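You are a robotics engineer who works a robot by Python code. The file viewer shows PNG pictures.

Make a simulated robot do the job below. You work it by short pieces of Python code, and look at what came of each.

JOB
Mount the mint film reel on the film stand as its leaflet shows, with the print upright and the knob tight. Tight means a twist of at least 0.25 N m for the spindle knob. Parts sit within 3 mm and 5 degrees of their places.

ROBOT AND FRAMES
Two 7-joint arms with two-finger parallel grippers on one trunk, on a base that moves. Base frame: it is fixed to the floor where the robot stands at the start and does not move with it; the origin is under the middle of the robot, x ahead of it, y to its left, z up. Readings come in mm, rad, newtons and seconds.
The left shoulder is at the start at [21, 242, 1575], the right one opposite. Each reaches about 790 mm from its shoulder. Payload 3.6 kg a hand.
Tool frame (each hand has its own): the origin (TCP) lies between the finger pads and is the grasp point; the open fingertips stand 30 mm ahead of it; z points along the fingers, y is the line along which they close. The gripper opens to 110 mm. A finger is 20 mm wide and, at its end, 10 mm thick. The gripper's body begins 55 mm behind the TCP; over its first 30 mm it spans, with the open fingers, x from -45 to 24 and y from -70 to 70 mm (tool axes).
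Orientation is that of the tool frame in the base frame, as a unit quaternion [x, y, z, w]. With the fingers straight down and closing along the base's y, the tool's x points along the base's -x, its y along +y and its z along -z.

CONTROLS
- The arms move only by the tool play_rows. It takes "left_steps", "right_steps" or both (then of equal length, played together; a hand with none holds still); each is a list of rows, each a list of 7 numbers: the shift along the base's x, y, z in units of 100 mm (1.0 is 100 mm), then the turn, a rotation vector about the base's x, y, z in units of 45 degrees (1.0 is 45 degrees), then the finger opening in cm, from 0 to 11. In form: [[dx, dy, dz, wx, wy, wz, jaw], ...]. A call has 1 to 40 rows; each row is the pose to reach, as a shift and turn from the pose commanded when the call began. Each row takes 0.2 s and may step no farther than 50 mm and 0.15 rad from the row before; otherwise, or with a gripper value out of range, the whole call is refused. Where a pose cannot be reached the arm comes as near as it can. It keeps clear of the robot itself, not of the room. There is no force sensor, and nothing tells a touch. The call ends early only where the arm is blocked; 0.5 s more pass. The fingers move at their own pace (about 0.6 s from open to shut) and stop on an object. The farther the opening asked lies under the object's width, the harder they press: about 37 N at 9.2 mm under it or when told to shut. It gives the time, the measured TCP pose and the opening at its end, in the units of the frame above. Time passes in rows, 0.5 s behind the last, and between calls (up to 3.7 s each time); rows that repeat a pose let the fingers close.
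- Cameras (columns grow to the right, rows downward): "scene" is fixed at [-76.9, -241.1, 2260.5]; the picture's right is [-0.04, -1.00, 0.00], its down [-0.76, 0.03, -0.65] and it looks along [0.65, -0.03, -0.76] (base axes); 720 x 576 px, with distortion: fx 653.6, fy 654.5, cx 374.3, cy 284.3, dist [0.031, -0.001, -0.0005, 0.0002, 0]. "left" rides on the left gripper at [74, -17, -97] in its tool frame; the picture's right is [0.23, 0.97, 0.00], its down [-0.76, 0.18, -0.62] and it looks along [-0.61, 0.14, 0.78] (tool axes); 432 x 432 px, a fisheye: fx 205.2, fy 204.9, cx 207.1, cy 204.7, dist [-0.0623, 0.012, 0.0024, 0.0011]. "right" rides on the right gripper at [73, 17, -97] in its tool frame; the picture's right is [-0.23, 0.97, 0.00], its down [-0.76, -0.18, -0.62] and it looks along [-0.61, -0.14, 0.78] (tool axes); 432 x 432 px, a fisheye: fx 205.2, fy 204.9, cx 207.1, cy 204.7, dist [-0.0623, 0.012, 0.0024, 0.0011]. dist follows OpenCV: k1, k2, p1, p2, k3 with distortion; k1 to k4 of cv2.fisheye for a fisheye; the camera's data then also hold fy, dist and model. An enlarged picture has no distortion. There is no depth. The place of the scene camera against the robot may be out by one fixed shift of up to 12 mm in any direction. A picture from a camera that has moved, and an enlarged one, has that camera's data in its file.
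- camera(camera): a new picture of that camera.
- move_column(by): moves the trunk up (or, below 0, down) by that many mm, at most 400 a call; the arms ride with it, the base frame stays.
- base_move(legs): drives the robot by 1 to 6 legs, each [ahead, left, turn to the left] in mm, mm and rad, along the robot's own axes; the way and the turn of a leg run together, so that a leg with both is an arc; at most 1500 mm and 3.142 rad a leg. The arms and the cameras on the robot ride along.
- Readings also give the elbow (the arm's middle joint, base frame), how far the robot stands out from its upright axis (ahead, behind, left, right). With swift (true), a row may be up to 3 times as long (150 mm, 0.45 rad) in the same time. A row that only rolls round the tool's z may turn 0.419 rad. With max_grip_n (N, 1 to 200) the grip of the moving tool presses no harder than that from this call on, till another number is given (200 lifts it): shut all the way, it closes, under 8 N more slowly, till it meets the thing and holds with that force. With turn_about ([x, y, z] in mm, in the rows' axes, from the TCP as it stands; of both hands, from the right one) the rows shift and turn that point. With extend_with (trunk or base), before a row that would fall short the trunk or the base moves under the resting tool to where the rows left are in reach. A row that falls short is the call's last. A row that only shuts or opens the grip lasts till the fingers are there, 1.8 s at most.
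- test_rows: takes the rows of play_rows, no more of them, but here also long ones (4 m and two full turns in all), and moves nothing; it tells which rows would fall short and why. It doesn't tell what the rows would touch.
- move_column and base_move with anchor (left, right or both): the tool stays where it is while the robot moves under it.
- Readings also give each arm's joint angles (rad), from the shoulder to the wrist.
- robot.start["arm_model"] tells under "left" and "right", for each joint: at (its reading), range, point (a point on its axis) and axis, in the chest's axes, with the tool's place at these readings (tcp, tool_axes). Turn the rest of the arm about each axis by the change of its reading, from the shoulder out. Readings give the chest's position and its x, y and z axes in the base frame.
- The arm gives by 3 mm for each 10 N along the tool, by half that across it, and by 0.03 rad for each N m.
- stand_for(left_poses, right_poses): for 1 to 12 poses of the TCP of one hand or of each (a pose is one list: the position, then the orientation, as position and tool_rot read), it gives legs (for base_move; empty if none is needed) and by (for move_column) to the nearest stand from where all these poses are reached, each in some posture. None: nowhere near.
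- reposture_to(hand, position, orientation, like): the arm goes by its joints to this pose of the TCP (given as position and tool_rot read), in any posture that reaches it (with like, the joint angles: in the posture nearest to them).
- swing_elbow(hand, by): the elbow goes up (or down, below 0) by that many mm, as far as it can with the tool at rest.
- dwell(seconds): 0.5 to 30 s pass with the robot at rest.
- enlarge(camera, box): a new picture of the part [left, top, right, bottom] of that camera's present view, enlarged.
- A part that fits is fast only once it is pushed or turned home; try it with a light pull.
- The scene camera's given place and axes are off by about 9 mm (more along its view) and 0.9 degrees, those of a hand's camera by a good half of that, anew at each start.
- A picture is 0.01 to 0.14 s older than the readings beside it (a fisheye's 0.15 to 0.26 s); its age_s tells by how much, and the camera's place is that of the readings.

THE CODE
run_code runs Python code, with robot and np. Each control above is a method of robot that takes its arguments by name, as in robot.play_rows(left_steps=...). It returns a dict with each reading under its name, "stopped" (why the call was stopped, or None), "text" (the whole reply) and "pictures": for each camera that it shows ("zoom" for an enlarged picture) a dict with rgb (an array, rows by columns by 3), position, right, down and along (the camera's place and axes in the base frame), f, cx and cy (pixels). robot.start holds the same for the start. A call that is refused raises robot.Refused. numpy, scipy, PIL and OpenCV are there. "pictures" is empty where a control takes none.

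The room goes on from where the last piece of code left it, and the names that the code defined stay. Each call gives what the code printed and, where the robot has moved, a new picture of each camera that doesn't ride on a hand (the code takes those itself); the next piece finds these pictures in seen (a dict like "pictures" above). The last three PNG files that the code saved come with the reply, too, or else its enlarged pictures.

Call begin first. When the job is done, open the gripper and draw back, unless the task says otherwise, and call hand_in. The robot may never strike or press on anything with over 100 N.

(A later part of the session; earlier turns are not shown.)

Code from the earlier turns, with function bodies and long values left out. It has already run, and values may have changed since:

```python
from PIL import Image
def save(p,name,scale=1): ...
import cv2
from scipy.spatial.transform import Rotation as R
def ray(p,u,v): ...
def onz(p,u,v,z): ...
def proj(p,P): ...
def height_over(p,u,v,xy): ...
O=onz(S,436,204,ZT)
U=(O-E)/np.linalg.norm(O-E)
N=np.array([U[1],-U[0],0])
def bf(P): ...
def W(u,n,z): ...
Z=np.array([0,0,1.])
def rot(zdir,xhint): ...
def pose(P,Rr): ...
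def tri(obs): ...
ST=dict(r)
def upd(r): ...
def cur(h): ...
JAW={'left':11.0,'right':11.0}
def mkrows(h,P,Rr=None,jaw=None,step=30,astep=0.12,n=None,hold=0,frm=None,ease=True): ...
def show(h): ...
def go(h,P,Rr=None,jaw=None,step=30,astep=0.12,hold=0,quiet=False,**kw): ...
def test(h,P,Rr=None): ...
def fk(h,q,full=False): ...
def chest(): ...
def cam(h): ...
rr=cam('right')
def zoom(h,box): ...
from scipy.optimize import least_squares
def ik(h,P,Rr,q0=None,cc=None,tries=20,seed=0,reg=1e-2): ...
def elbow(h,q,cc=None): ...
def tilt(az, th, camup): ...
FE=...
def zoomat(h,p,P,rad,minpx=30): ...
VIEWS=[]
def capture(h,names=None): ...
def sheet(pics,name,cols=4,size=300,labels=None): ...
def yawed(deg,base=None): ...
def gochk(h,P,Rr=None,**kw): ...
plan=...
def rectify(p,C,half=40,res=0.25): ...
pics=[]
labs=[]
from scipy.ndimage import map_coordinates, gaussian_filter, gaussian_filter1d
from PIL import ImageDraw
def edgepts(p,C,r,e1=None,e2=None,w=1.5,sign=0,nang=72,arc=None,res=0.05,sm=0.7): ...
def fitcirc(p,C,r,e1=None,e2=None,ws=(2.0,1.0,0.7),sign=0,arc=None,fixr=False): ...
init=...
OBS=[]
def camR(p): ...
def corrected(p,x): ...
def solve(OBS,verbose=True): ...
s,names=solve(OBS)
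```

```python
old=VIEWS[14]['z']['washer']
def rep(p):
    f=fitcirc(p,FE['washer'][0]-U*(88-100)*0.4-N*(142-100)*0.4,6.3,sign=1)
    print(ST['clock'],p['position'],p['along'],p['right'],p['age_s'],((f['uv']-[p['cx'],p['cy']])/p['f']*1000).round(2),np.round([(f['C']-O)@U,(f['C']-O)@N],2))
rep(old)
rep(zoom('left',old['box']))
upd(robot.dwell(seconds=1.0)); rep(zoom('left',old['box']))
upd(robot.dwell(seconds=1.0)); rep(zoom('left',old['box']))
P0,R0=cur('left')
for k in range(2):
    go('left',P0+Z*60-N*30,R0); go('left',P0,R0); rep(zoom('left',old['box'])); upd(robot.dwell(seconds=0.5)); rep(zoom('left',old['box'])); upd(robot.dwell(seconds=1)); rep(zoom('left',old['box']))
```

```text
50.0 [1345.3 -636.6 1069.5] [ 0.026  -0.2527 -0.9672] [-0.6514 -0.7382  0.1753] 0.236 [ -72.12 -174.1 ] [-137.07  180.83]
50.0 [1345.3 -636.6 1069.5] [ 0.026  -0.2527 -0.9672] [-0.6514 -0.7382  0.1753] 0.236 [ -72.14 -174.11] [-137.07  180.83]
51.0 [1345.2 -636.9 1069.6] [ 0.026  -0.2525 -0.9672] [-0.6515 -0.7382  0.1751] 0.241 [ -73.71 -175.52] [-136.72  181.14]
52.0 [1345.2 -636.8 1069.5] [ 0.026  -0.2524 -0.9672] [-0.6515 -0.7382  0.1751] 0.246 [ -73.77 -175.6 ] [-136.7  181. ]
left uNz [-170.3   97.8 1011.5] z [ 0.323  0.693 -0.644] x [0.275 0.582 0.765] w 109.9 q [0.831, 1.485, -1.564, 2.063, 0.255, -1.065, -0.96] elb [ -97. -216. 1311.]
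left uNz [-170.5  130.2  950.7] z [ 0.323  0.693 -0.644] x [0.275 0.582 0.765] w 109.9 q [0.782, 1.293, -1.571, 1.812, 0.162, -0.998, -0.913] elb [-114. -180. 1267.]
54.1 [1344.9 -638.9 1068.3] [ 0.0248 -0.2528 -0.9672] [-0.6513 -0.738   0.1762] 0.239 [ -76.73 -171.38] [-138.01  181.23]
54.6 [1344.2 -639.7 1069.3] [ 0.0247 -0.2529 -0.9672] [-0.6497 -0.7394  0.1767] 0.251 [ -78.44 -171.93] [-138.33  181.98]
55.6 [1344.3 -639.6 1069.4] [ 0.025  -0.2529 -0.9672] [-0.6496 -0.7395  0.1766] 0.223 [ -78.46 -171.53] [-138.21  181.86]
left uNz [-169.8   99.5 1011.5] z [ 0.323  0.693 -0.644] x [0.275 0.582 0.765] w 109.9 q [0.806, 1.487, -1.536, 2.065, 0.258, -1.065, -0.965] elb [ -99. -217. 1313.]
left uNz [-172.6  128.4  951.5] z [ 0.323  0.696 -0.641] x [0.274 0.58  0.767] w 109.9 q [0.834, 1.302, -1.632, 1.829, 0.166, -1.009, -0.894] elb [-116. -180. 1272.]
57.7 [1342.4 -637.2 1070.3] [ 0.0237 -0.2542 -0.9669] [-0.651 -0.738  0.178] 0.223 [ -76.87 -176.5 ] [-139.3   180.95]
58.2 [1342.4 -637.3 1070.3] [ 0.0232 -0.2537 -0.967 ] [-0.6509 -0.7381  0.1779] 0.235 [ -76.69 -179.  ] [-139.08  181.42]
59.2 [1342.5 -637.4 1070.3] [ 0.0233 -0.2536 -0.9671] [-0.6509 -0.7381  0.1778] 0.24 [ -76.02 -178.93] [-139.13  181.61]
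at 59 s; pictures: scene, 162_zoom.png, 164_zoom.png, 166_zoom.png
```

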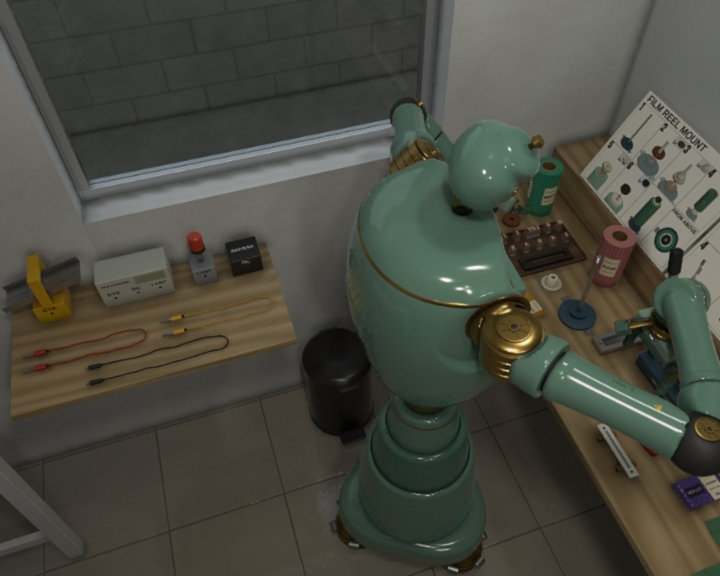

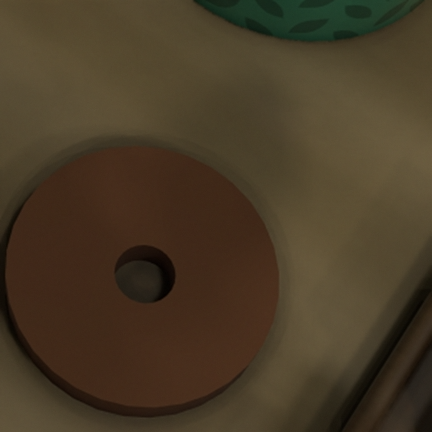

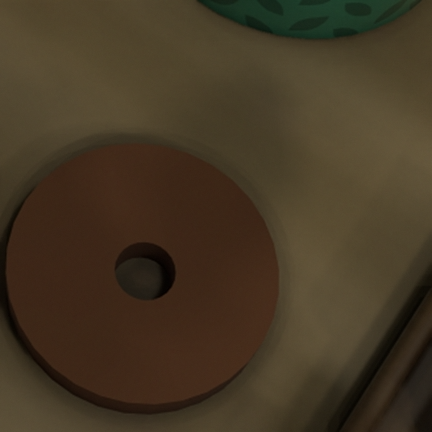

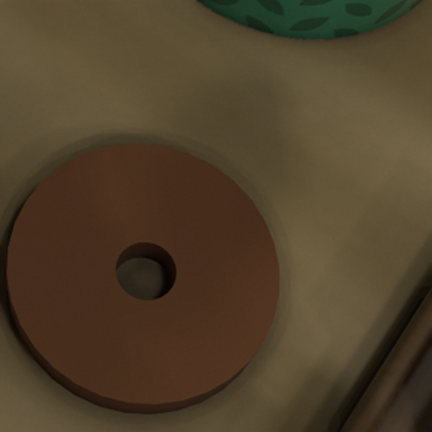

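```python
CMD={h:cur(h) for h in('left','right')}
DEV={'left':[],'right':[]}
def uNz(P): return np.round([(P-O)@U,(P-O)@N,P[2]],1)
def resync(h): CMD[h]=cur(h); DEV[h].clear()
def dev(h):
    P,Rr=cur(h); Pc,Rc=CMD[h]; B=np.stack([U,N,Z]); return B@(P-Pc), B@(Rr*Rc.inv()).as_rotvec()
def show(h):
    P,Rr=CMD[h]; M=Rr.as_matrix(); B=np.stack([U,N,Z]); d,w=dev(h)
    print(h,'cmd',uNz(P),'dev',d.round(1),(w*1000).round(0),'w',ST[h+'_grip_width'],'q',np.round(ST[h+'_joint angles'],2),'elb',bf(np.array(ST[h+'_elbow'])))
def go(h,P=None,Rr=None,jaw=None,step=30,astep=0.12,hold=0,quiet=False,wait=0,**kw):
    if P is None: P=CMD[h][0]
    if Rr is None: Rr=CMD[h][1]
    rows=mkrows(h,P,Rr,jaw,step,astep,hold=hold,frm=CMD[h])
    assert len(rows)<=40,len(rows)
    r=upd(robot.play_rows(**{h+'_steps':rows},**kw))
    if jaw is not None: JAW[h]=jaw
    CMD[h]=(np.array(P,float),Rr)
    if r['stopped']:
        print('STOPPED',r['stopped'],r['text']); show(h); resync(h); raise RuntimeError('stopped')
    if wait: upd(robot.dwell(seconds=wait))
    DEV[h].append(np.r_[dev(h)])
    if not quiet: show(h)
    return r
def test(h,P,Rr=None):
    rows=mkrows(h,P,CMD[h][1] if Rr is None else Rr,step=45,astep=0.14,frm=CMD[h])
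    return robot.test_rows(**{h+'_steps':rows})['text']
FE.update({'coneA':(W(-415,173,858),42),'coneB':(W(-50,126,858),42),'washer':(W(-136,176,834),42),'knob':(W(-50,57,845),36),'rose':(W(-432,333,992),58),'mint':(W(-112,282,995),58),'tip':(W(-540,188,1060),28),'base':(W(-540,188,842),85)})
X0=s.x[:6].copy()
def capture(h,names=None,x=None):
    p=cam(h); v={'full':p,'hand':h,'z':{},'st':dict(ST),'cmd':CMD[h]}
    pc=corrected(p,XC[h])
    for nme in (names or FE):
        P,rad=FE[nme]
        d=P-pc['position']; d/=np.linalg.norm(d)
        if d@pc['along']<np.cos(np.radians(52)): continue
        uv=proj(pc,P)[0]
        if uv[1]>235: continue
        try: v['z'][nme]=zoomat(h,pc,P,rad)
        except robot.Refused as e: print(nme,e)
    VIEWS.append(v); print(len(VIEWS)-1,list(v['z'])); return v
XC={'left':X0,'right':np.zeros(6)}
plan=[(W(-150,110,920),tilt(30,50,1)),(W(-190,110,960),tilt(45,35,1)),(W(-170,120,930),tilt(10,25,1)),(W(-290,90,1050),tilt(10,35,1)),(W(-410,130,930),tilt(0,50,1)),(W(-400,140,950),tilt(-30,30,1)),(W(-420,110,1080),tilt(-35,65,1)),(W(-500,130,1120),tilt(-15,55,1)),(W(-530,150,1120),tilt(15,45,1))]
for P,Rr in plan:
    gochk('left',P,Rr,wait=1.2); capture('left')
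sheet([v['full'] for v in VIEWS[15:]],'s.png',cols=3,size=432)
sheet([v['z']['tip'] for v in VIEWS[15:] if 'tip' in v['z']],'s2.png',cols=3,size=432)
```

```text
left cmd [-150.  110.  920.] dev [ 0.1  1.9 -0.7] [ 3.  7. -2.] w 109.9 q [ 0.76  1.27 -1.64  1.74  0.12 -1.03 -0.77] elb [-117. -178. 1256.]
15 ['coneB', 'washer', 'knob']
left cmd [-190.  110.  960.] dev [ 1.8 -0.7  0.9] [ 4. -1. -5.] w 109.9 q [ 0.91  1.26 -1.54  1.9   0.82 -1.34 -0.9 ] elb [-116. -160. 1271.]
16 ['coneB', 'washer', 'knob']
left cmd [-170.  120.  930.] dev [ 0.7 -0.9  0.2] [-3.  7. -2.] w 109.9 q [ 0.97  1.32 -1.63  1.67  1.02 -0.7  -2.  ] elb [-113. -171. 1284.]
17 ['coneA', 'coneB', 'washer', 'knob']
left cmd [-290.   90. 1050.] dev [1.8 0.2 0.6] [-0.  1.  1.] w 109.9 q [ 1.    1.42 -1.5   2.31  0.84 -1.25 -1.39] elb [-102. -196. 1309.]
18 ['coneA', 'coneB', 'washer', 'knob', 'base']
left cmd [-410.  130.  930.] dev [1.2 0.4 1.1] [4. 3. 2.] w 109.9 q [ 0.77  0.92 -1.63  1.96  0.13 -1.25 -1.08] elb [-175. -114. 1191.]
19 ['coneA', 'base']
left cmd [-400.  140.  950.] dev [ 0.6  1.7 -0.7] [-1.  6.  1.] w 109.9 q [ 1.3   1.   -2.    1.9   0.83 -0.7  -2.07] elb [-161.  -80. 1283.]
20 ['coneA', 'washer', 'base']
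left cmd [-420.  110. 1080.] dev [ 1.1  0.5 -0.7] [2. 4. 1.] w 109.9 q [ 0.87  1.35 -1.52  2.27 -0.26 -0.46 -1.49] elb [-109. -184. 1285.]
21 ['coneA', 'rose', 'tip', 'base']
left cmd [-500.  130. 1120.] dev [ 1.9  0.6 -0.5] [-2.  1.  4.] w 109.9 q [ 1.07  0.92 -1.5   2.4   0.6  -1.52 -1.34] elb [-177.  -73. 1246.]
22 ['coneA', 'washer', 'rose', 'tip', 'base']
left cmd [-530.  150. 1120.] dev [ 0.4  1.5 -0.3] [-1.  6.  4.] w 109.9 q [ 1.03  0.5  -1.31  2.16  1.26 -2.46 -0.62] elb [-283.  -14. 1198.]
23 ['coneA', 'washer', 'rose', 'tip', 'base']
at 83 s; pictures: scene, s.png, s2.png
```

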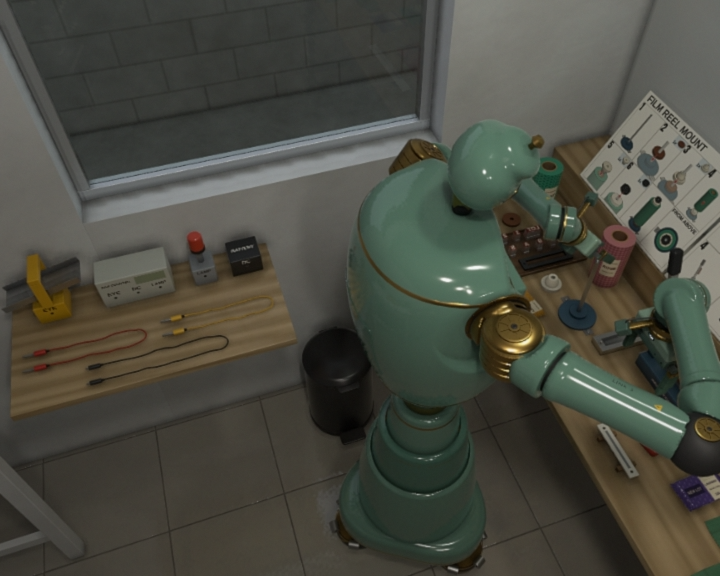

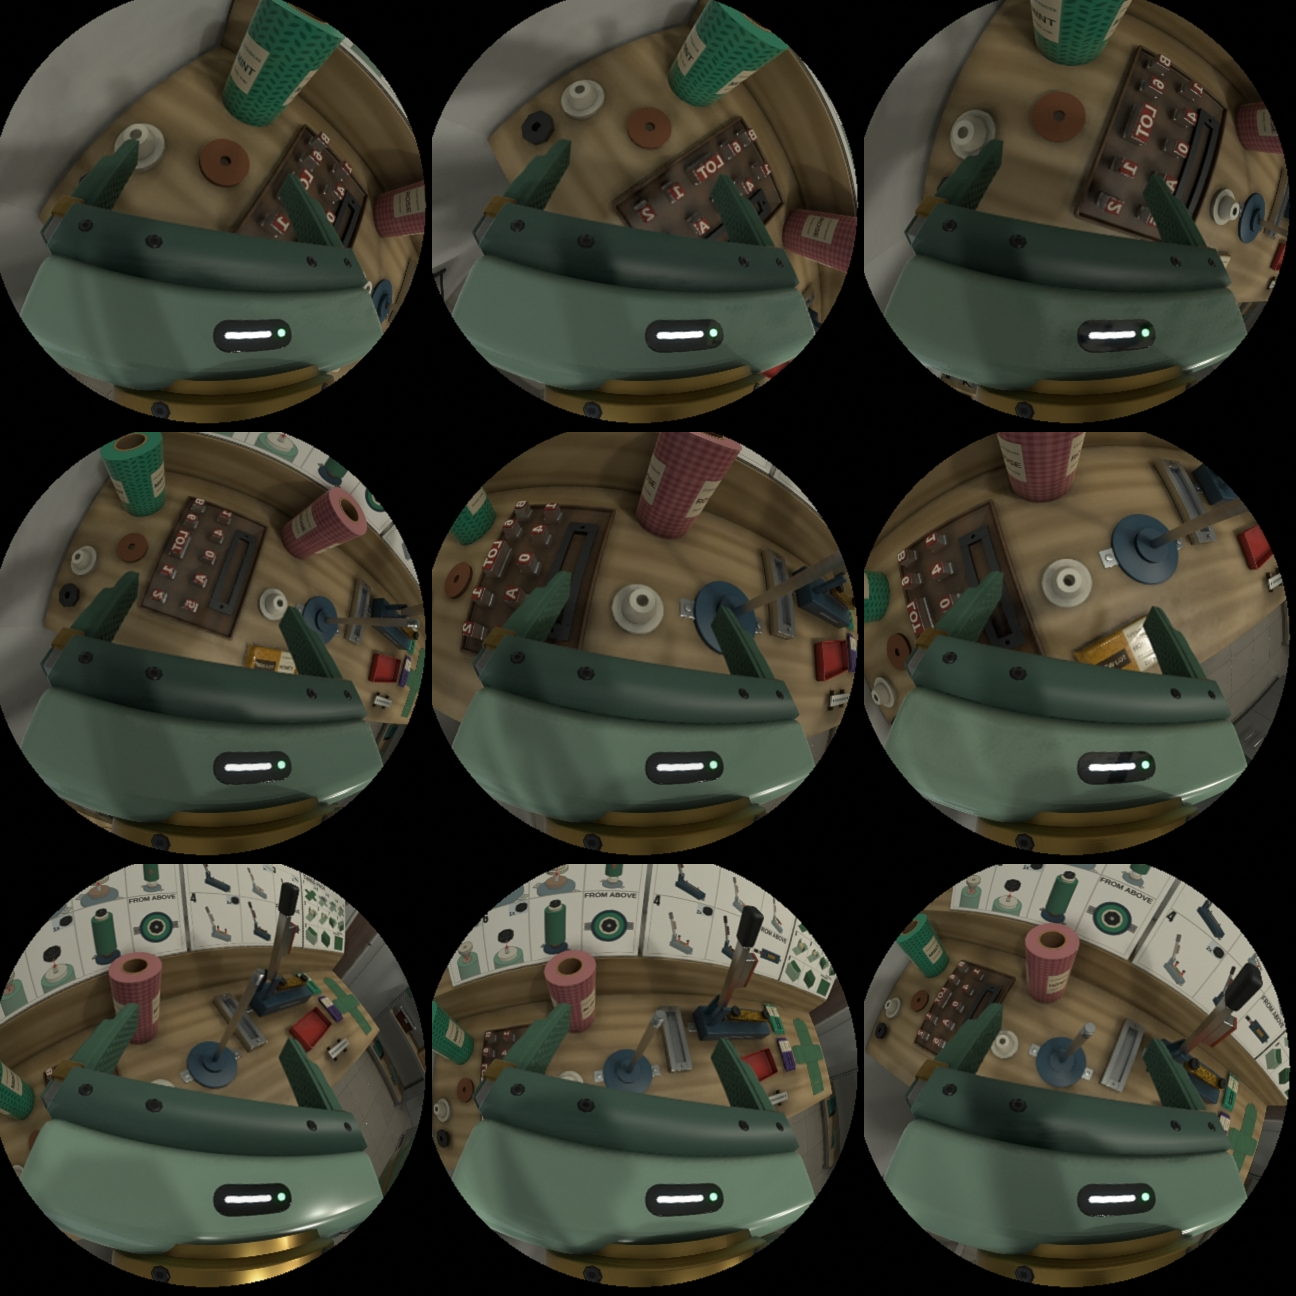

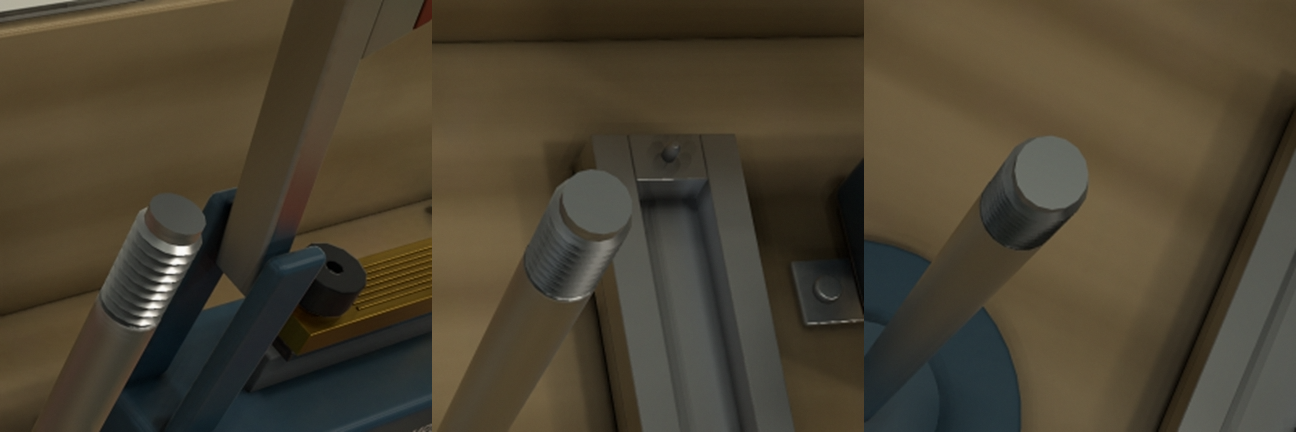

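```python
def findcirc(p,C,r,sign,half=14,res=0.25):
    # coarse search of a circle of radius r round C in the horizontal plane
    g=rectify(p,C,half+r+2,res).astype(float); g=gaussian_filter(g,(1,1,0))
    gy,gx=np.gradient(g,axis=(0,1)); n=g.shape[0]
    k=int(r/res)+2; yy,xx=np.mgrid[-k:k+1,-k:k+1]; rr_=np.hypot(xx,yy); ring=np.exp(-((rr_-r/res)/1.2)**2)
    if sign:
        gx=gx.mean(2); gy=gy.mean(2); mag=np.hypot(gx,gy)+1.0; gx/=mag; gy/=mag
        sc=sign*(cv2.filter2D(gx,-1,ring*xx/(rr_+1e-6))+cv2.filter2D(gy,-1,ring*yy/(rr_+1e-6)))
    else:
        mag=np.sqrt((gx**2+gy**2).sum(2)); sc=cv2.filter2D(mag/(mag+1.5),-1,ring)
    sc=sc/ring.sum(); sc[:k]=sc[-k:]=0; sc[:,:k]=sc[:,-k:]=0
    y,x=np.unravel_index(np.argmax(sc),sc.shape)
    return np.array(C)-U*(x-(n-1)/2)*res-N*(y-(n-1)/2)*res, sc.max()
def overlay(p,f,col=(255,0,0)):
    im=Image.fromarray(np.asarray(p['rgb']).astype('uint8')); d=ImageDraw.Draw(im)
    if f:
        for x,y in f['pts']: d.ellipse([x-1,y-1,x+1,y+1],fill=col)
        x,y=f['uv']; d.line([x-5,y,x+5,y],fill=col); d.line([x,y-5,x,y+5],fill=col)
    return np.array(im)
CIRC={'coneA':(6.3,1),'coneB':(6.3,1),'washer':(6.2,1),'rose':(19,1),'tip':(4.2,0),'knob':(5.2,1)}
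OBS2=[];pics=[];labs=[]
for i in range(15,len(VIEWS)):
    for nme,(r0,sg) in CIRC.items():
        if nme not in VIEWS[i]['z']: continue
        p=VIEWS[i]['z'][nme]; pc=corrected(p,XC['left'])
        C,sc=findcirc(pc,FE[nme][0],r0,sg)
        f=fitcirc(pc,C,r0,sign=sg,ws=(1.2,0.8,0.6))
        ok=f is not None and f['n']>40
        if ok: OBS2.append((nme,i,p,f['uv'])); pics.append(overlay(p,f)); labs.append(f"{nme}{i} r{f['r']:.2f} n{f['n']}")
sheet(pics,'s.png',cols=6,size=230,labels=labs)
s,names=solve(OBS2)
```

```text
cam [-5.31  6.15 -0.04] [-0.29  0.18 -0.11]
coneA [-414.   174.   858.7]
coneB [-51.1 127.9 856.6]
knob [-4349.6   610.   7399.9]
rose [-431.2  330.4  993.2]
washer [-137.2  178.   830.5]
coneB 15 [-0.03  0.03 -0.01]
washer 15 [0.23 0.05 0.04]
coneB 16 [0.07 0.07 0.05]
washer 16 [-0.05 -0.14 -0.05]
coneA 17 [0.01 0.33 0.05]
coneB 17 [ 0.19 -0.21  0.1 ]
washer 17 [ 0.12 -0.01  0.  ]
coneA 18 [0.01 0.24 0.06]
coneB 18 [-0.24  0.1  -0.15]
washer 18 [-0.47  0.07 -0.16]
knob 18 [ 0. -0.  0.]
coneA 19 [-0.63 -0.49 -0.11]
coneA 20 [ 0.38 -0.03 -0.05]
washer 20 [-0.03 -0.02 -0.03]
rose 21 [-0.14 -0.18 -0.2 ]
washer 22 [0.17 0.47 0.24]
rose 22 [0.14 0.18 0.2 ]
coneA 23 [ 0.23 -0.05  0.05]
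washer 23 [ 0.03 -0.41 -0.03]
at 83 s; pictures: s.png
```

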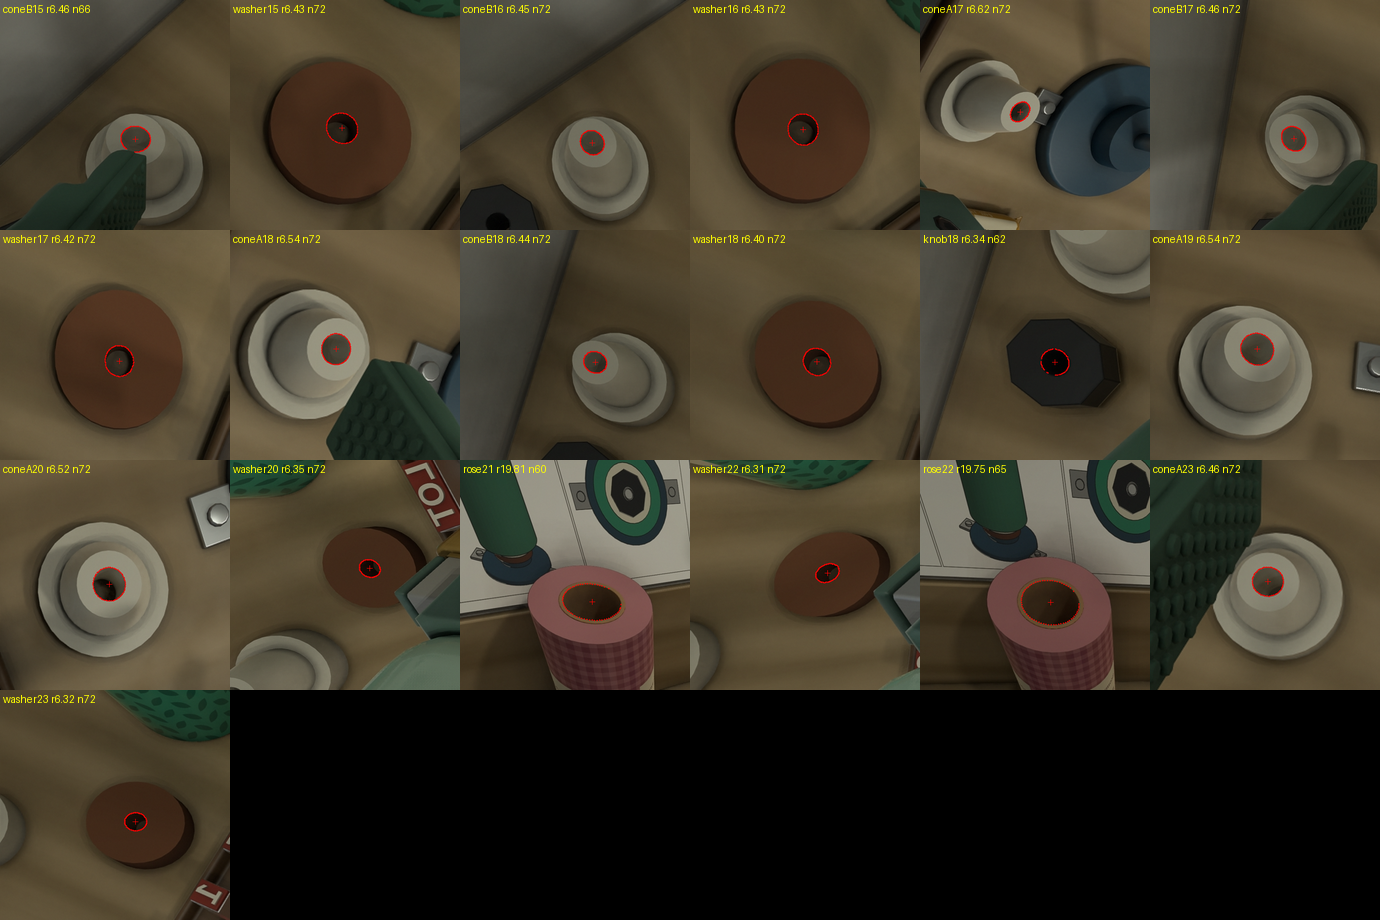

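```python
OBS2=[o for o in OBS2 if o[0]!='knob']
s,names=solve(OBS2,False); XC['left']=s.x[:6].copy(); print(XC['left'])
MOUNT={}
def toolframe(p):
    # tool pose consistent with the picture's nominal camera pose
    t,Rm=MOUNT[p['hand']]; M=camR(p)@Rm.T; return np.array(p['position'])-M@t, M
for h in('left','right'):
    vs=[v['full'] for v in VIEWS if v['hand']==h] or [rr]
    ts=[p['tcp'][1].inv().apply(p['position']-p['tcp'][0]) for p in vs]; Rs=R.from_matrix([p['tcp'][1].as_matrix().T@camR(p) for p in vs]).mean()
    MOUNT[h]=(np.mean(ts,0),Rs.as_matrix()); print(h,np.mean(ts,0).round(2),np.std(ts,0).round(2),Rs.as_matrix().T.round(4))
def toolcam(p):
    # picture with its camera in tool coordinates (corrected)
    q=dict(p); t,Rm=MOUNT[p['hand']]; q['position']=t; q['right'],q['down'],q['along']=Rm.T
    return corrected(q,XC[p['hand']])
gochk('left',W(-420,90,1080),tilt(0,50,1))
FT=[]
def mark(p,pts,col=(255,0,0),scale=1,rad=3):
    im=Image.fromarray(np.asarray(p['rgb']).astype('uint8'))
    if scale!=1: im=im.resize((im.width*scale,im.height*scale),Image.LANCZOS)
    d=ImageDraw.Draw(im)
    for x,y in (proj(p,pts)+0.5)*scale-0.5: d.line([x-rad,y,x+rad,y],fill=col); d.line([x,y-rad,x,y+rad],fill=col)
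    return np.array(im)
pics=[]
for j in (11,6,2):
    go('left',jaw=j,hold=4,wait=0.5,quiet=True); w=ST['left_grip_width']; p=cam('left'); pt=toolcam(p)
    for sg in(-1,1):
        zz=zoomat('left',pt,np.array([0,sg*w/2,25]),22); FT.append((w,sg,zz)); zt=toolcam(zz)
        zt['rgb']=np.clip(zt['rgb'].astype(float)*2,0,255)
        pics.append(mark(zt,[[x,sg*w/2,z] for x in(-10,0,10) for z in(30,20,10)]))
sheet(pics,'s.png',cols=3,size=432); print([f[0] for f in FT])
```

```text
[-5.31228362e+00  6.14842206e+00 -4.13884924e-02 -5.11642194e-03
  3.20238158e-03 -1.83797752e-03]
left [ 73.86 -17.26 -96.93] [0.66 1.03 0.93] [[ 2.271e-01  9.739e-01 -4.000e-04]
 [-7.616e-01  1.773e-01 -6.233e-01]
 [-6.069e-01  1.419e-01  7.820e-01]]
right [ 71.77  17.34 -97.81] [0. 0. 0.] [[-0.2276  0.9738 -0.0021]
 [-0.7603 -0.1791 -0.6244]
 [-0.6084 -0.1405  0.7811]]
left cmd [-420.   90. 1080.] dev [ 2.5 -0.   0.5] [-2.  0. -1.] w 109.9 q [ 0.92  1.11 -1.5   2.48  0.56 -1.65 -1.12] elb [-144. -126. 1245.]
[109.9, 109.9, 60.2, 60.2, 20.2, 20.2]
at 90 s; pictures: scene, s.png
```

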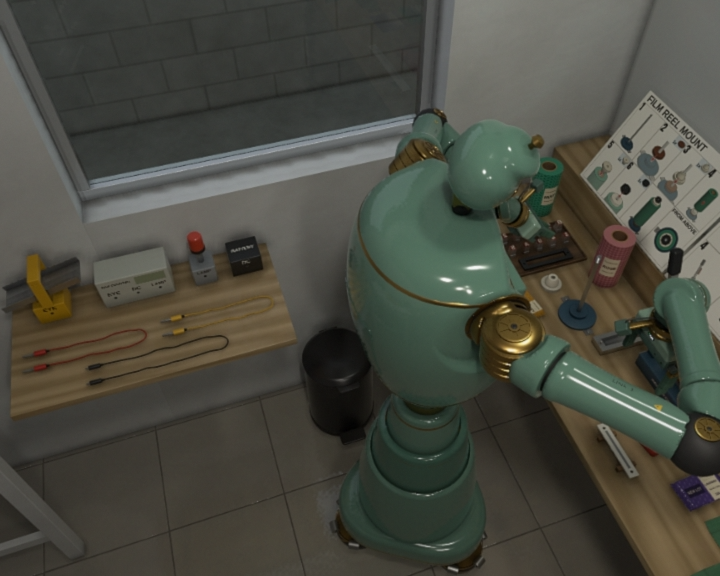

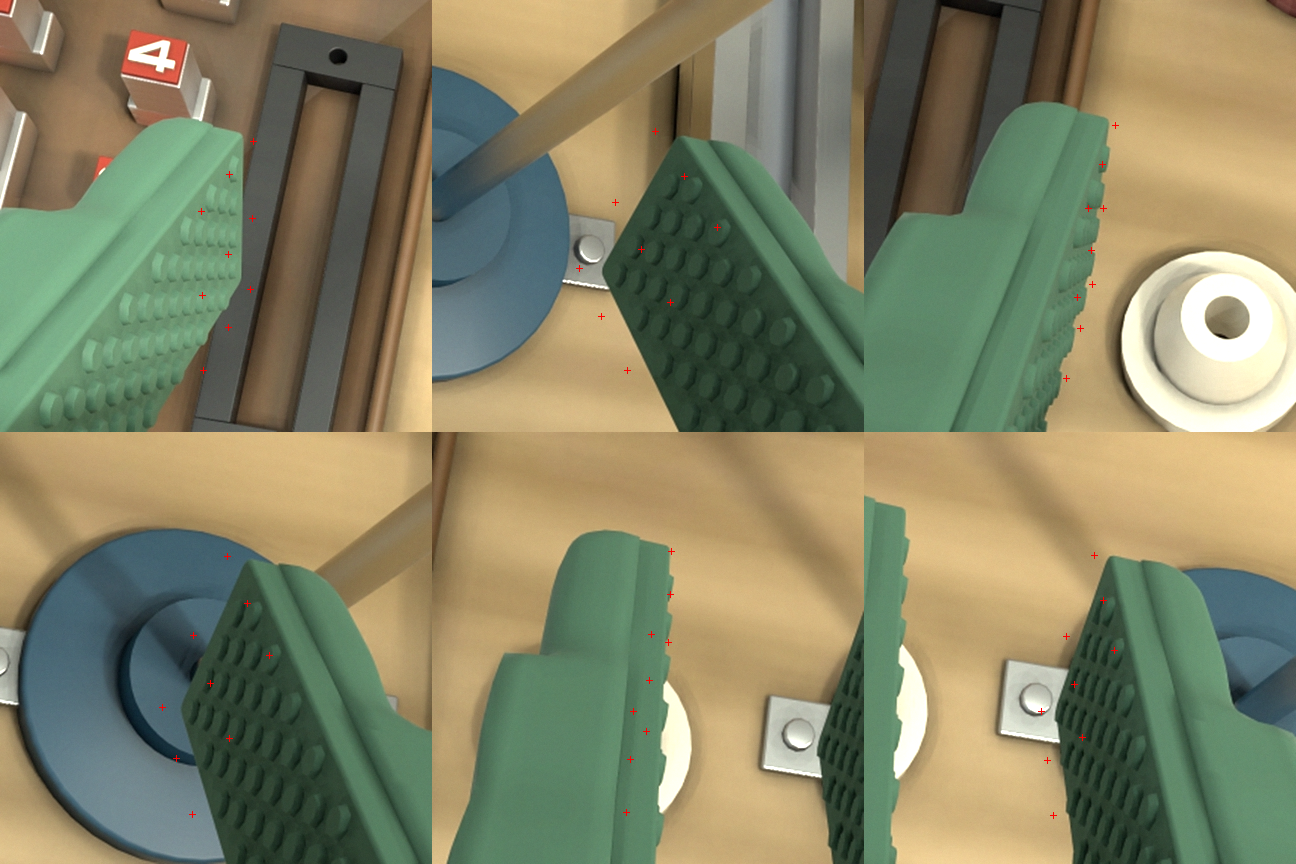

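```python
vs=[v['full'] for v in VIEWS[15:]]
ts=[p['tcp'][1].inv().apply(p['position']-p['tcp'][0]) for p in vs]; print(np.round(ts,1))
Rs=R.from_matrix([p['tcp'][1].as_matrix().T@camR(p) for p in vs]).mean(); MOUNT['left']=(np.mean(ts,0),Rs.as_matrix()); print(MOUNT['left'])
top=[(242,133),(251,136),(244,117),(248,127),(237,113),(247,124)]; low={0:(242,277),1:(171,272),3:(181,276),5:(193,285)}
def f(x):
    res=[]
    for k,(w,sg,zz) in enumerate(FT):
        zt=toolcam(zz); y=x[0]+sg*(w/2+x[1])
        res+=list(proj(zt,[x[2],y,x[3]])[0]-top[k])
        if k in low: res+=list(proj(zt,[x[4],y,x[5]])[0]-low[k])
    return res
s_=least_squares(f,[0,1,10,30,-10,30]); print(s_.x.round(2),np.round(s_.fun,1))
def f2(x): return f([x[0],1.0,*x[1:]])
s_=least_squares(f2,[0,10,30,-10,30]); print(s_.x.round(2),np.round(s_.fun,1))
# sizes
PT={n:s.x[6+3*k:][:3] for k,n in enumerate(names)}
pics=[]
def cc(p): return corrected(p,XC[p['hand']])
def ring(C,r,e1=None,e2=None,n=24):
    a=np.linspace(0,2*np.pi,n,endpoint=False); return np.array(C)+r*(np.cos(a)[:,None]*(U if e1 is None else e1)+np.sin(a)[:,None]*(N if e2 is None else e2))
for i in (17,18,19,20):
    p=cc(VIEWS[i]['z']['coneA']); C=PT['coneA']
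    pics.append(mark(p,np.vstack([ring(C,12.7),ring(C-Z*26,27.5),ring(C-Z*36,27.5),ring(C-Z*26,19)]),scale=2,rad=2))
sheet(pics,'s.png',cols=2,size=700)
```

```text
[[ 74.1 -17.8 -97.4]
 [ 72.9 -15.4 -96.5]
 [ 75.2 -16.9 -95.2]
 [ 74.1 -16.8 -96.5]
 [ 74.1 -17.5 -95.7]
 [ 73.3 -16.5 -97.5]
 [ 74.8 -14.3 -96.2]
 [ 72.8 -16.4 -95.7]
 [ 74.2 -18.5 -96.5]]
(array([ 73.96178773, -16.67222315, -96.36552606]), array([[ 2.27374968e-01, -7.61398443e-01, -6.07102162e-01],
       [ 9.73806949e-01,  1.77263162e-01,  1.42400132e-01],
       [-8.06389798e-04, -6.23578530e-01,  7.81760300e-01]]))
[ 0.86  0.77 12.06 27.14 -7.55 27.22] [-1.4  2.1 -2.8  7.3 -1.8 -2.9 -0.8 -2.1  0.1  2.3  2.3 -1.6  1.1  0.6
  1.   1.6  1.1 -1.2  0.4 -5.5]
[ 0.95 11.77 27.8  -7.95 27.9 ] [-1.   2.2 -2.4  7.4 -2.4 -3.1 -1.4 -2.2 -0.8  2.1  2.7 -1.5  1.4  0.7
 -0.8  1.2  2.5 -0.9  1.6 -5.3]
at 90 s; pictures: s.png
```

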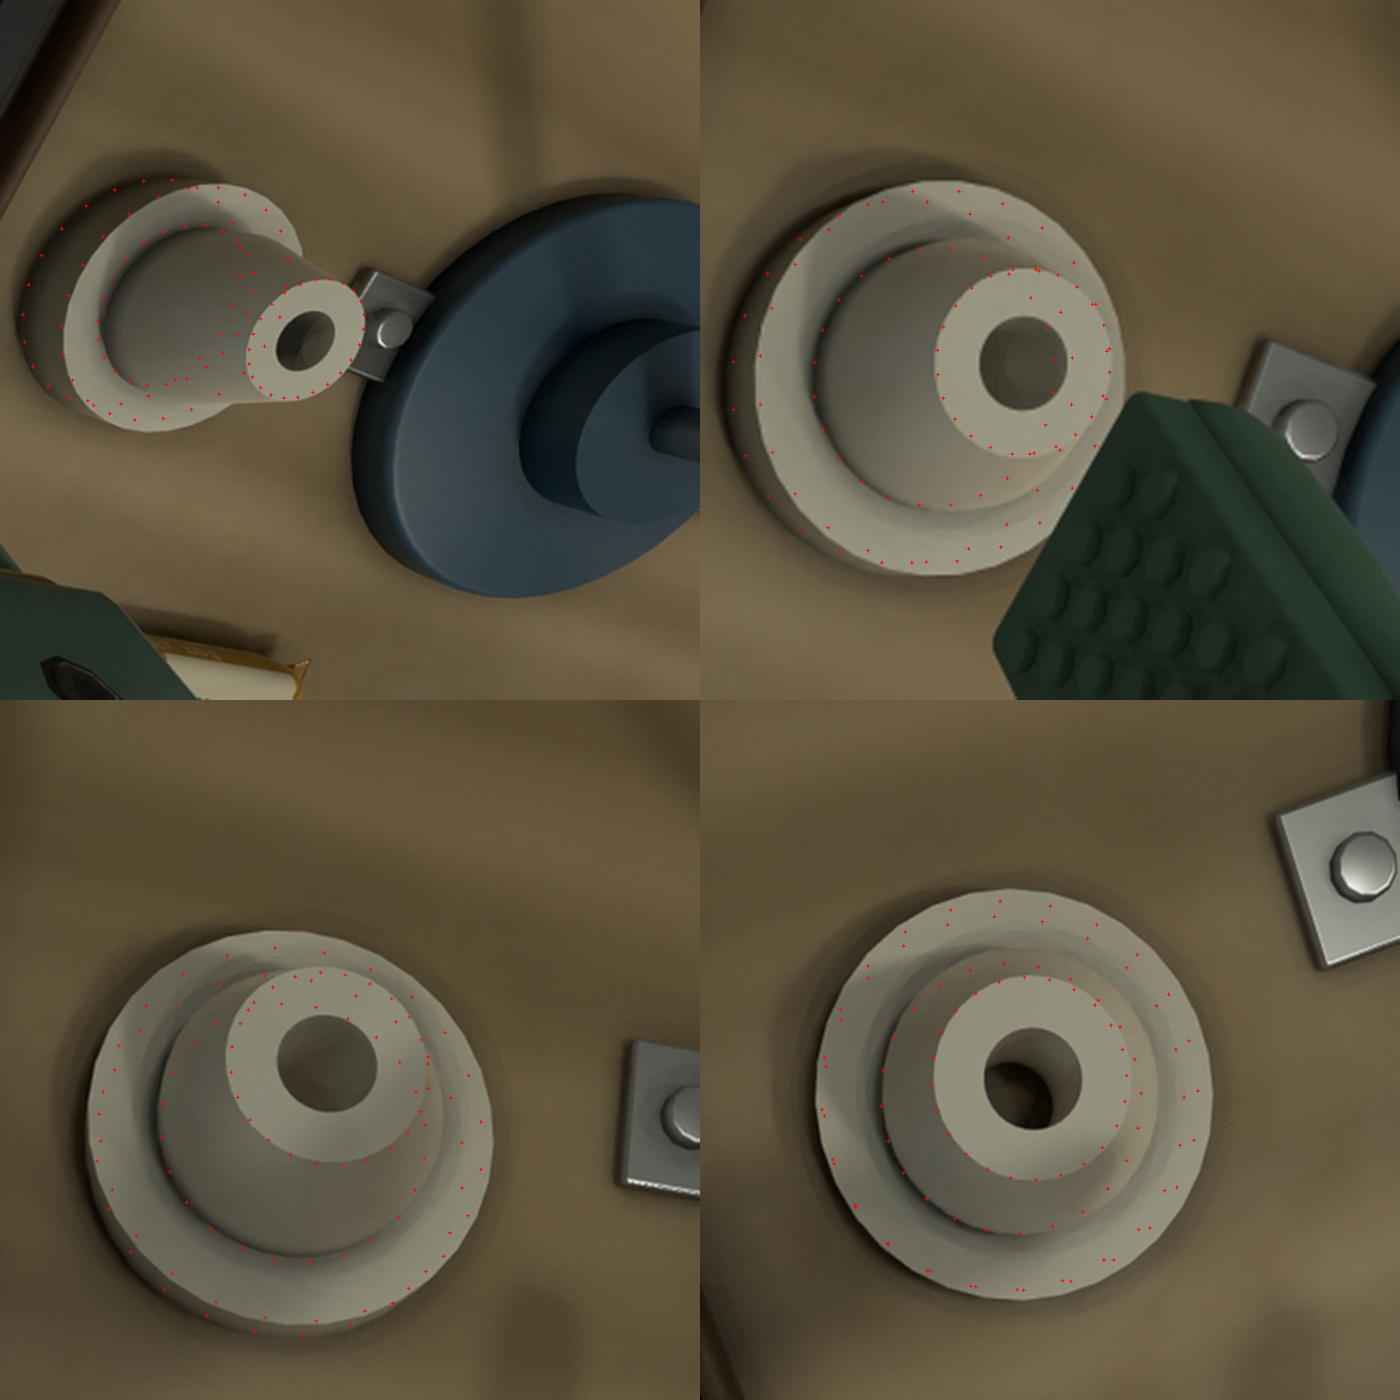

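```python
MOUNT['left']=(np.array([74,-17,-97.]),MOUNT['left'][1])
EDG=[]
spec={'coneA':[('hole',6.5,1,0),('top',13,0,0),('flange',28.5,0,-26)],'coneB':[('hole',6.5,1,0),('top',13,0,0),('flange',28.5,0,-26)],'washer':[('hole',6.4,1,0),('rim',29,0,0)],'rose':[('hole',19.8,1,0)]}
for nme,i,p,uv in OBS2:
    pc=cc(p); C0=onz(pc,*uv,PT[nme][2])
    for sub,r0,sg,dz in spec[nme]:
        f_=fitcirc(pc,C0+Z*dz,r0,sign=sg,ws=(1.2,0.7,0.5))
        if f_ and f_['n']>35 and abs(f_['r']-r0)<1.2: EDG.append((nme,sub,i,p,f_['pts'][::2])); print(nme,sub,i,round(f_['r'],2),f_['n'],end=' | ')
vi=sorted({e[2] for e in EDG}); 
def unpack(x):
    return x[:6],{n:x[6+3*k:9+3*k] for k,n in enumerate(names)},dict(zip(['chole','ctop','cflange','cdz','whole','wrim','rhole','pad'],x[18:26])),{v:x[26+6*k:32+6*k] for k,v in enumerate(vi)}
def rays(p,uv):
    xy=(uv-[p['cx'],p['cy']])/p['f']; return np.c_[xy,np.ones(len(xy))]@camR(p).T
def bund(x,wf=1):
    xc,pts,g,pv=unpack(x); res=[]
    for nme,sub,i,p,uv in EDG:
        q=corrected(p,xc+pv[i]); d=rays(q,uv); C=pts[nme]+(Z*g['cdz'] if sub=='flange' else 0)
        P=q['position']+d*((C[2]-q['position'][2])/d[:,2])[:,None]
        res+=list((np.linalg.norm(P-C,axis=1)-g[nme[0]+sub])/0.3)
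    for v in vi: res+=list(pv[v][:3]/0.6)+list(pv[v][3:]/0.0015)
    old=XC['left']; XC['left']=xc; res+=list(np.array(f([0,g['pad'],10,30,-10,30]))/6*wf); XC['left']=old
    return np.r_[res,xc[:3]/6,xc[3:]/0.01,(g['pad']-1)/0.5]
x0=np.r_[XC['left'],np.concatenate([PT[n] for n in names]),6.5,13,28.5,-26,6.4,29,19.8,1,np.zeros(6*len(vi))]
for wf in (0,1):
    sb=least_squares(bund,x0,x_scale='jac',loss='soft_l1',args=(wf,),max_nfev=30); xc,pts,g,pv=unpack(sb.x)
    print('\nwf',wf,xc[:3].round(2),np.degrees(xc[3:]).round(2),{k:uNz(v) for k,v in pts.items()},{k:round(v,2) for k,v in g.items()})
    print(np.round([pv[v][:3] for v in vi],1).T, np.round([pv[v][3:]*1000 for v in vi],1).T)
XC['left']=xc; print(np.round(f([0,g['pad'],10,30,-10,30]),1))
```

```text
coneB hole 15 6.44 66 | coneB top 15 12.95 58 | coneB flange 15 29.16 41 | washer hole 15 6.46 72 | washer rim 15 29.02 69 | coneB hole 16 6.42 72 | coneB top 16 12.93 64 | coneB flange 16 29.09 71 | washer hole 16 6.44 72 | washer rim 16 28.93 70 | coneA hole 17 6.43 72 | coneA top 17 13.03 71 | coneB hole 17 6.42 72 | coneB top 17 12.92 70 | coneB flange 17 29.13 56 | washer hole 17 6.42 72 | washer rim 17 28.87 60 | coneA hole 18 6.44 72 | coneA top 18 12.96 70 | coneA flange 18 29.09 65 | coneB hole 18 6.44 72 | coneB top 18 12.97 70 | coneB flange 18 29.12 66 | washer hole 18 6.42 72 | washer rim 18 28.87 68 | coneA hole 19 6.43 72 | coneA top 19 12.91 71 | coneA flange 19 29.09 72 | coneA hole 20 6.4 72 | coneA top 20 12.87 72 | coneA flange 20 28.97 72 | washer hole 20 6.41 72 | washer rim 20 28.93 63 | rose hole 21 19.7 66 | washer hole 22 6.39 72 | washer rim 22 28.75 61 | rose hole 22 19.55 72 | coneA hole 23 6.42 72 | coneA top 23 12.91 72 | coneA flange 23 28.96 59 | washer hole 23 6.39 72 | washer rim 23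 28.77 70 | 
wf 0 [-5.12  8.05  1.36] [ 0.04  0.02 -0.29] {'coneA': array([-413.5,  173.5,  856.9]), 'coneB': array([-51.4, 126.6, 856.5]), 'rose': array([-429.9,  330.3,  992.9]), 'washer': array([-137. ,  176.8,  830.9])} {'chole': np.float64(6.43), 'ctop': np.float64(12.94), 'cflange': np.float64(28.87), 'cdz': np.float64(-23.95), 'whole': np.float64(6.4), 'wrim': np.float64(28.79), 'rhole': np.float64(19.69), 'pad': np.float64(1.0)}
[[-0.1 -0.1  0.1  0.2  0.2 -0.3 -0.1  0.  -0. ]
 [-0.2 -0.2  0.1 -0.   0.5  0.  -0.1 -0.1  0.1]
 [-0.3  0.1 -0.2  1.   0.1 -0.2  0.2 -0.5  0.2]] [[ 0.1  0.3  0.4 -0.5 -0.5  0.  -0.2  0.8 -0.4]
 [-0.  -0.6 -0.   0.7  0.3  0.1 -0.  -0.9  0.4]
 [-2.1  0.3 -1.1  0.7  0.   0.4 -0.   0.6  0.1]]

wf 1 [-5.8   6.93  2.38] [ 0.05  0.02 -0.38] {'coneA': array([-412.7,  174.6,  855.6]), 'coneB': array([-50.3, 127.1, 855.1]), 'rose': array([-429.3,  329.4,  994. ]), 'washer': array([-135.9,  177.4,  829.5])} {'chole': np.float64(6.43), 'ctop': np.float64(12.95), 'cflange': np.float64(28.9), 'cdz': np.float64(-23.97), 'whole': np.float64(6.41), 'wrim': np.float64(28.83), 'rhole': np.float64(19.51), 'pad': np.float64(1.13)}
[[-0.   0.3 -0.   0.3  0.  -0.7 -0.1 -0.1  0.3]
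 [ 0.1 -0.2  0.   0.   0.8  0.2 -0.1  0.   0.1]
 [-0.1  0.  -0.4  0.8  0.3 -0.3  0.2 -0.5  0.1]] [[-0.2  0.3  0.4 -0.5 -0.6 -0.2 -0.1  0.5 -0.2]
 [-0.1 -0.2  0.2  0.7  0.1  0.1 -0.1 -1.4  0.6]
 [-2.   0.5 -1.1  0.8  0.   0.4  0.   0.3  0.2]]
[ 1.8 -0.9 -0.6  6.  -4.3 -2.7 -3.7  0.2 -0.  -0.7  1.7 -2.  -0.1  2.3
 -1.7 -1.1  2.6 -2.   1.1 -4.3]
at 90 s; pictures: none, as the robot has not moved
```

```python
PT=dict(pts); ZT=821.3
ob=[(cc(VIEWS[21]['z']['tip']),177,213),(cc(VIEWS[22]['z']['tip']),597-432,202),(cc(VIEWS[23]['z']['tip']),1051-864,171)]
X,res=tri(ob); print('tip',uNz(X),res)
ob2=[];pics=[]
for p,u,v in ob:
    f_=fitcirc(p,onz(p,u,v,X[2]),4.1,ws=(0.6,0.4,0.3)); print(f_['r'],f_['n']); ob2.append((p,*f_['uv'])); pics.append(overlay(p,f_))
X,res=tri(ob2); print('tip',uNz(X),res); PT['tip']=X
for i in (20,21,23):
    p=cc(VIEWS[i]['z']['base']); B0=np.array([X[0],X[1],ZT])
    pics.append(mark(p,np.vstack([ring(B0+Z*10,50),ring(B0+Z*24,22),ring(B0+Z*24,5,n=8)]),rad=2))
sheet(pics,'s.png',cols=3,size=432)
def topmap(p,u0,u1,n0,n1,z,res=0.4,grid=20):
    us=np.arange(u1,u0,-res); ns=np.arange(n1,n0,-res); uu,nn=np.meshgrid(us,ns)
    Pts=np.array([O[0],O[1],z])+uu[...,None]*U+nn[...,None]*N
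    uv=proj(p,Pts.reshape(-1,3)).reshape(*uu.shape,2).astype('float32')
    im=Image.fromarray(np.clip(cv2.remap(np.asarray(p['rgb']).astype('uint8'),uv[...,0],uv[...,1],cv2.INTER_CUBIC)*1.6,0,255).astype('uint8')); d=ImageDraw.Draw(im)
    for u in range(int(np.ceil(u0/grid))*grid,int(u1),grid):
        d.text(((u1-u)/res,0),str(u),fill=(255,255,0))
        for n in range(int(np.ceil(n0/grid))*grid,int(n1),grid):
            x,y=(u1-u)/res,(n1-n)/res; d.ellipse([x-1,y-1,x+1,y+1],fill=(0,255,255)); d.text((0,y),str(n),fill=(255,255,0))
    return im
topmap(cc(VIEWS[17]['full']),-330,40,-40,330,ZT+5).save('m.png')
```

```text
tip [-532.8  191.5 1063.8] [0.6 0.8 1.2]
Traceback (most recent call last):
  File "code23", line 6, in <module>
    f_=fitcirc(p,onz(p,u,v,X[2]),4.1,ws=(0.6,0.4,0.3)); print(f_['r'],f_['n']); ob2.append((p,*f_['uv'])); pics.append(overlay(p,f_))
                                                              ~~^^^^^
TypeError: 'NoneType' object is not subscriptable
at 90 s; pictures: none, as the robot has not moved
```

```python
p=ob[2][0]; r0=np.linalg.norm(onz(p,1015-864,171,X[2])-onz(p,1087-864,171,X[2]))/2; print(r0)
ob2=[];pics=[]
for p,u,v in ob:
    f_=fitcirc(p,onz(p,u,v,X[2]),r0,ws=(0.6,0.4,0.3)); print(f_['r'],f_['n']); ob2.append((p,*f_['uv'])); pics.append(overlay(p,f_))
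X,res=tri(ob2); print('tip',uNz(X),res); PT['tip']=X
for i in (20,21,23):
    p=cc(VIEWS[i]['z']['base']); B0=np.array([X[0],X[1],ZT])
    pics.append(mark(p,np.vstack([ring(B0+Z*10,50),ring(B0+Z*24,22),ring(B0+Z*24,5,n=8)]),rad=2))
sheet(pics,'s.png',cols=3,size=432)
def topmap(p,u0,u1,n0,n1,z,res=0.4,grid=20):
    us=np.arange(u1,u0,-res); ns=np.arange(n1,n0,-res); uu,nn=np.meshgrid(us,ns)
    Pts=np.array([O[0],O[1],z])+uu[...,None]*U+nn[...,None]*N
    uv=proj(p,Pts.reshape(-1,3)).reshape(*uu.shape,2).astype('float32')
    im=Image.fromarray(np.clip(cv2.remap(np.asarray(p['rgb']).astype('uint8'),uv[...,0],uv[...,1],cv2.INTER_CUBIC)*1.6,0,255).astype('uint8')); d=ImageDraw.Draw(im)
    for u in range(int(np.ceil(u0/grid))*grid,int(u1),grid):
        d.text(((u1-u)/res,0),str(u),fill=(255,255,0))
        for n in range(int(np.ceil(n0/grid))*grid,int(n1),grid):
            x,y=(u1-u)/res,(n1-n)/res; d.ellipse([x-1,y-1,x+1,y+1],fill=(0,255,255)); d.text((0,y),str(n),fill=(255,255,0))
    return im
topmap(cc(VIEWS[17]['full']),-330,40,-40,330,ZT+5).save('m.png')
```

```text
4.832001049788649
4.872498279093953 70
4.838652376800502 69
4.889716673053945 72
tip [-532.8  191.5 1063.8] [0.6 0.7 1.1]
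at 90 s; pictures: s.png, m.png
```

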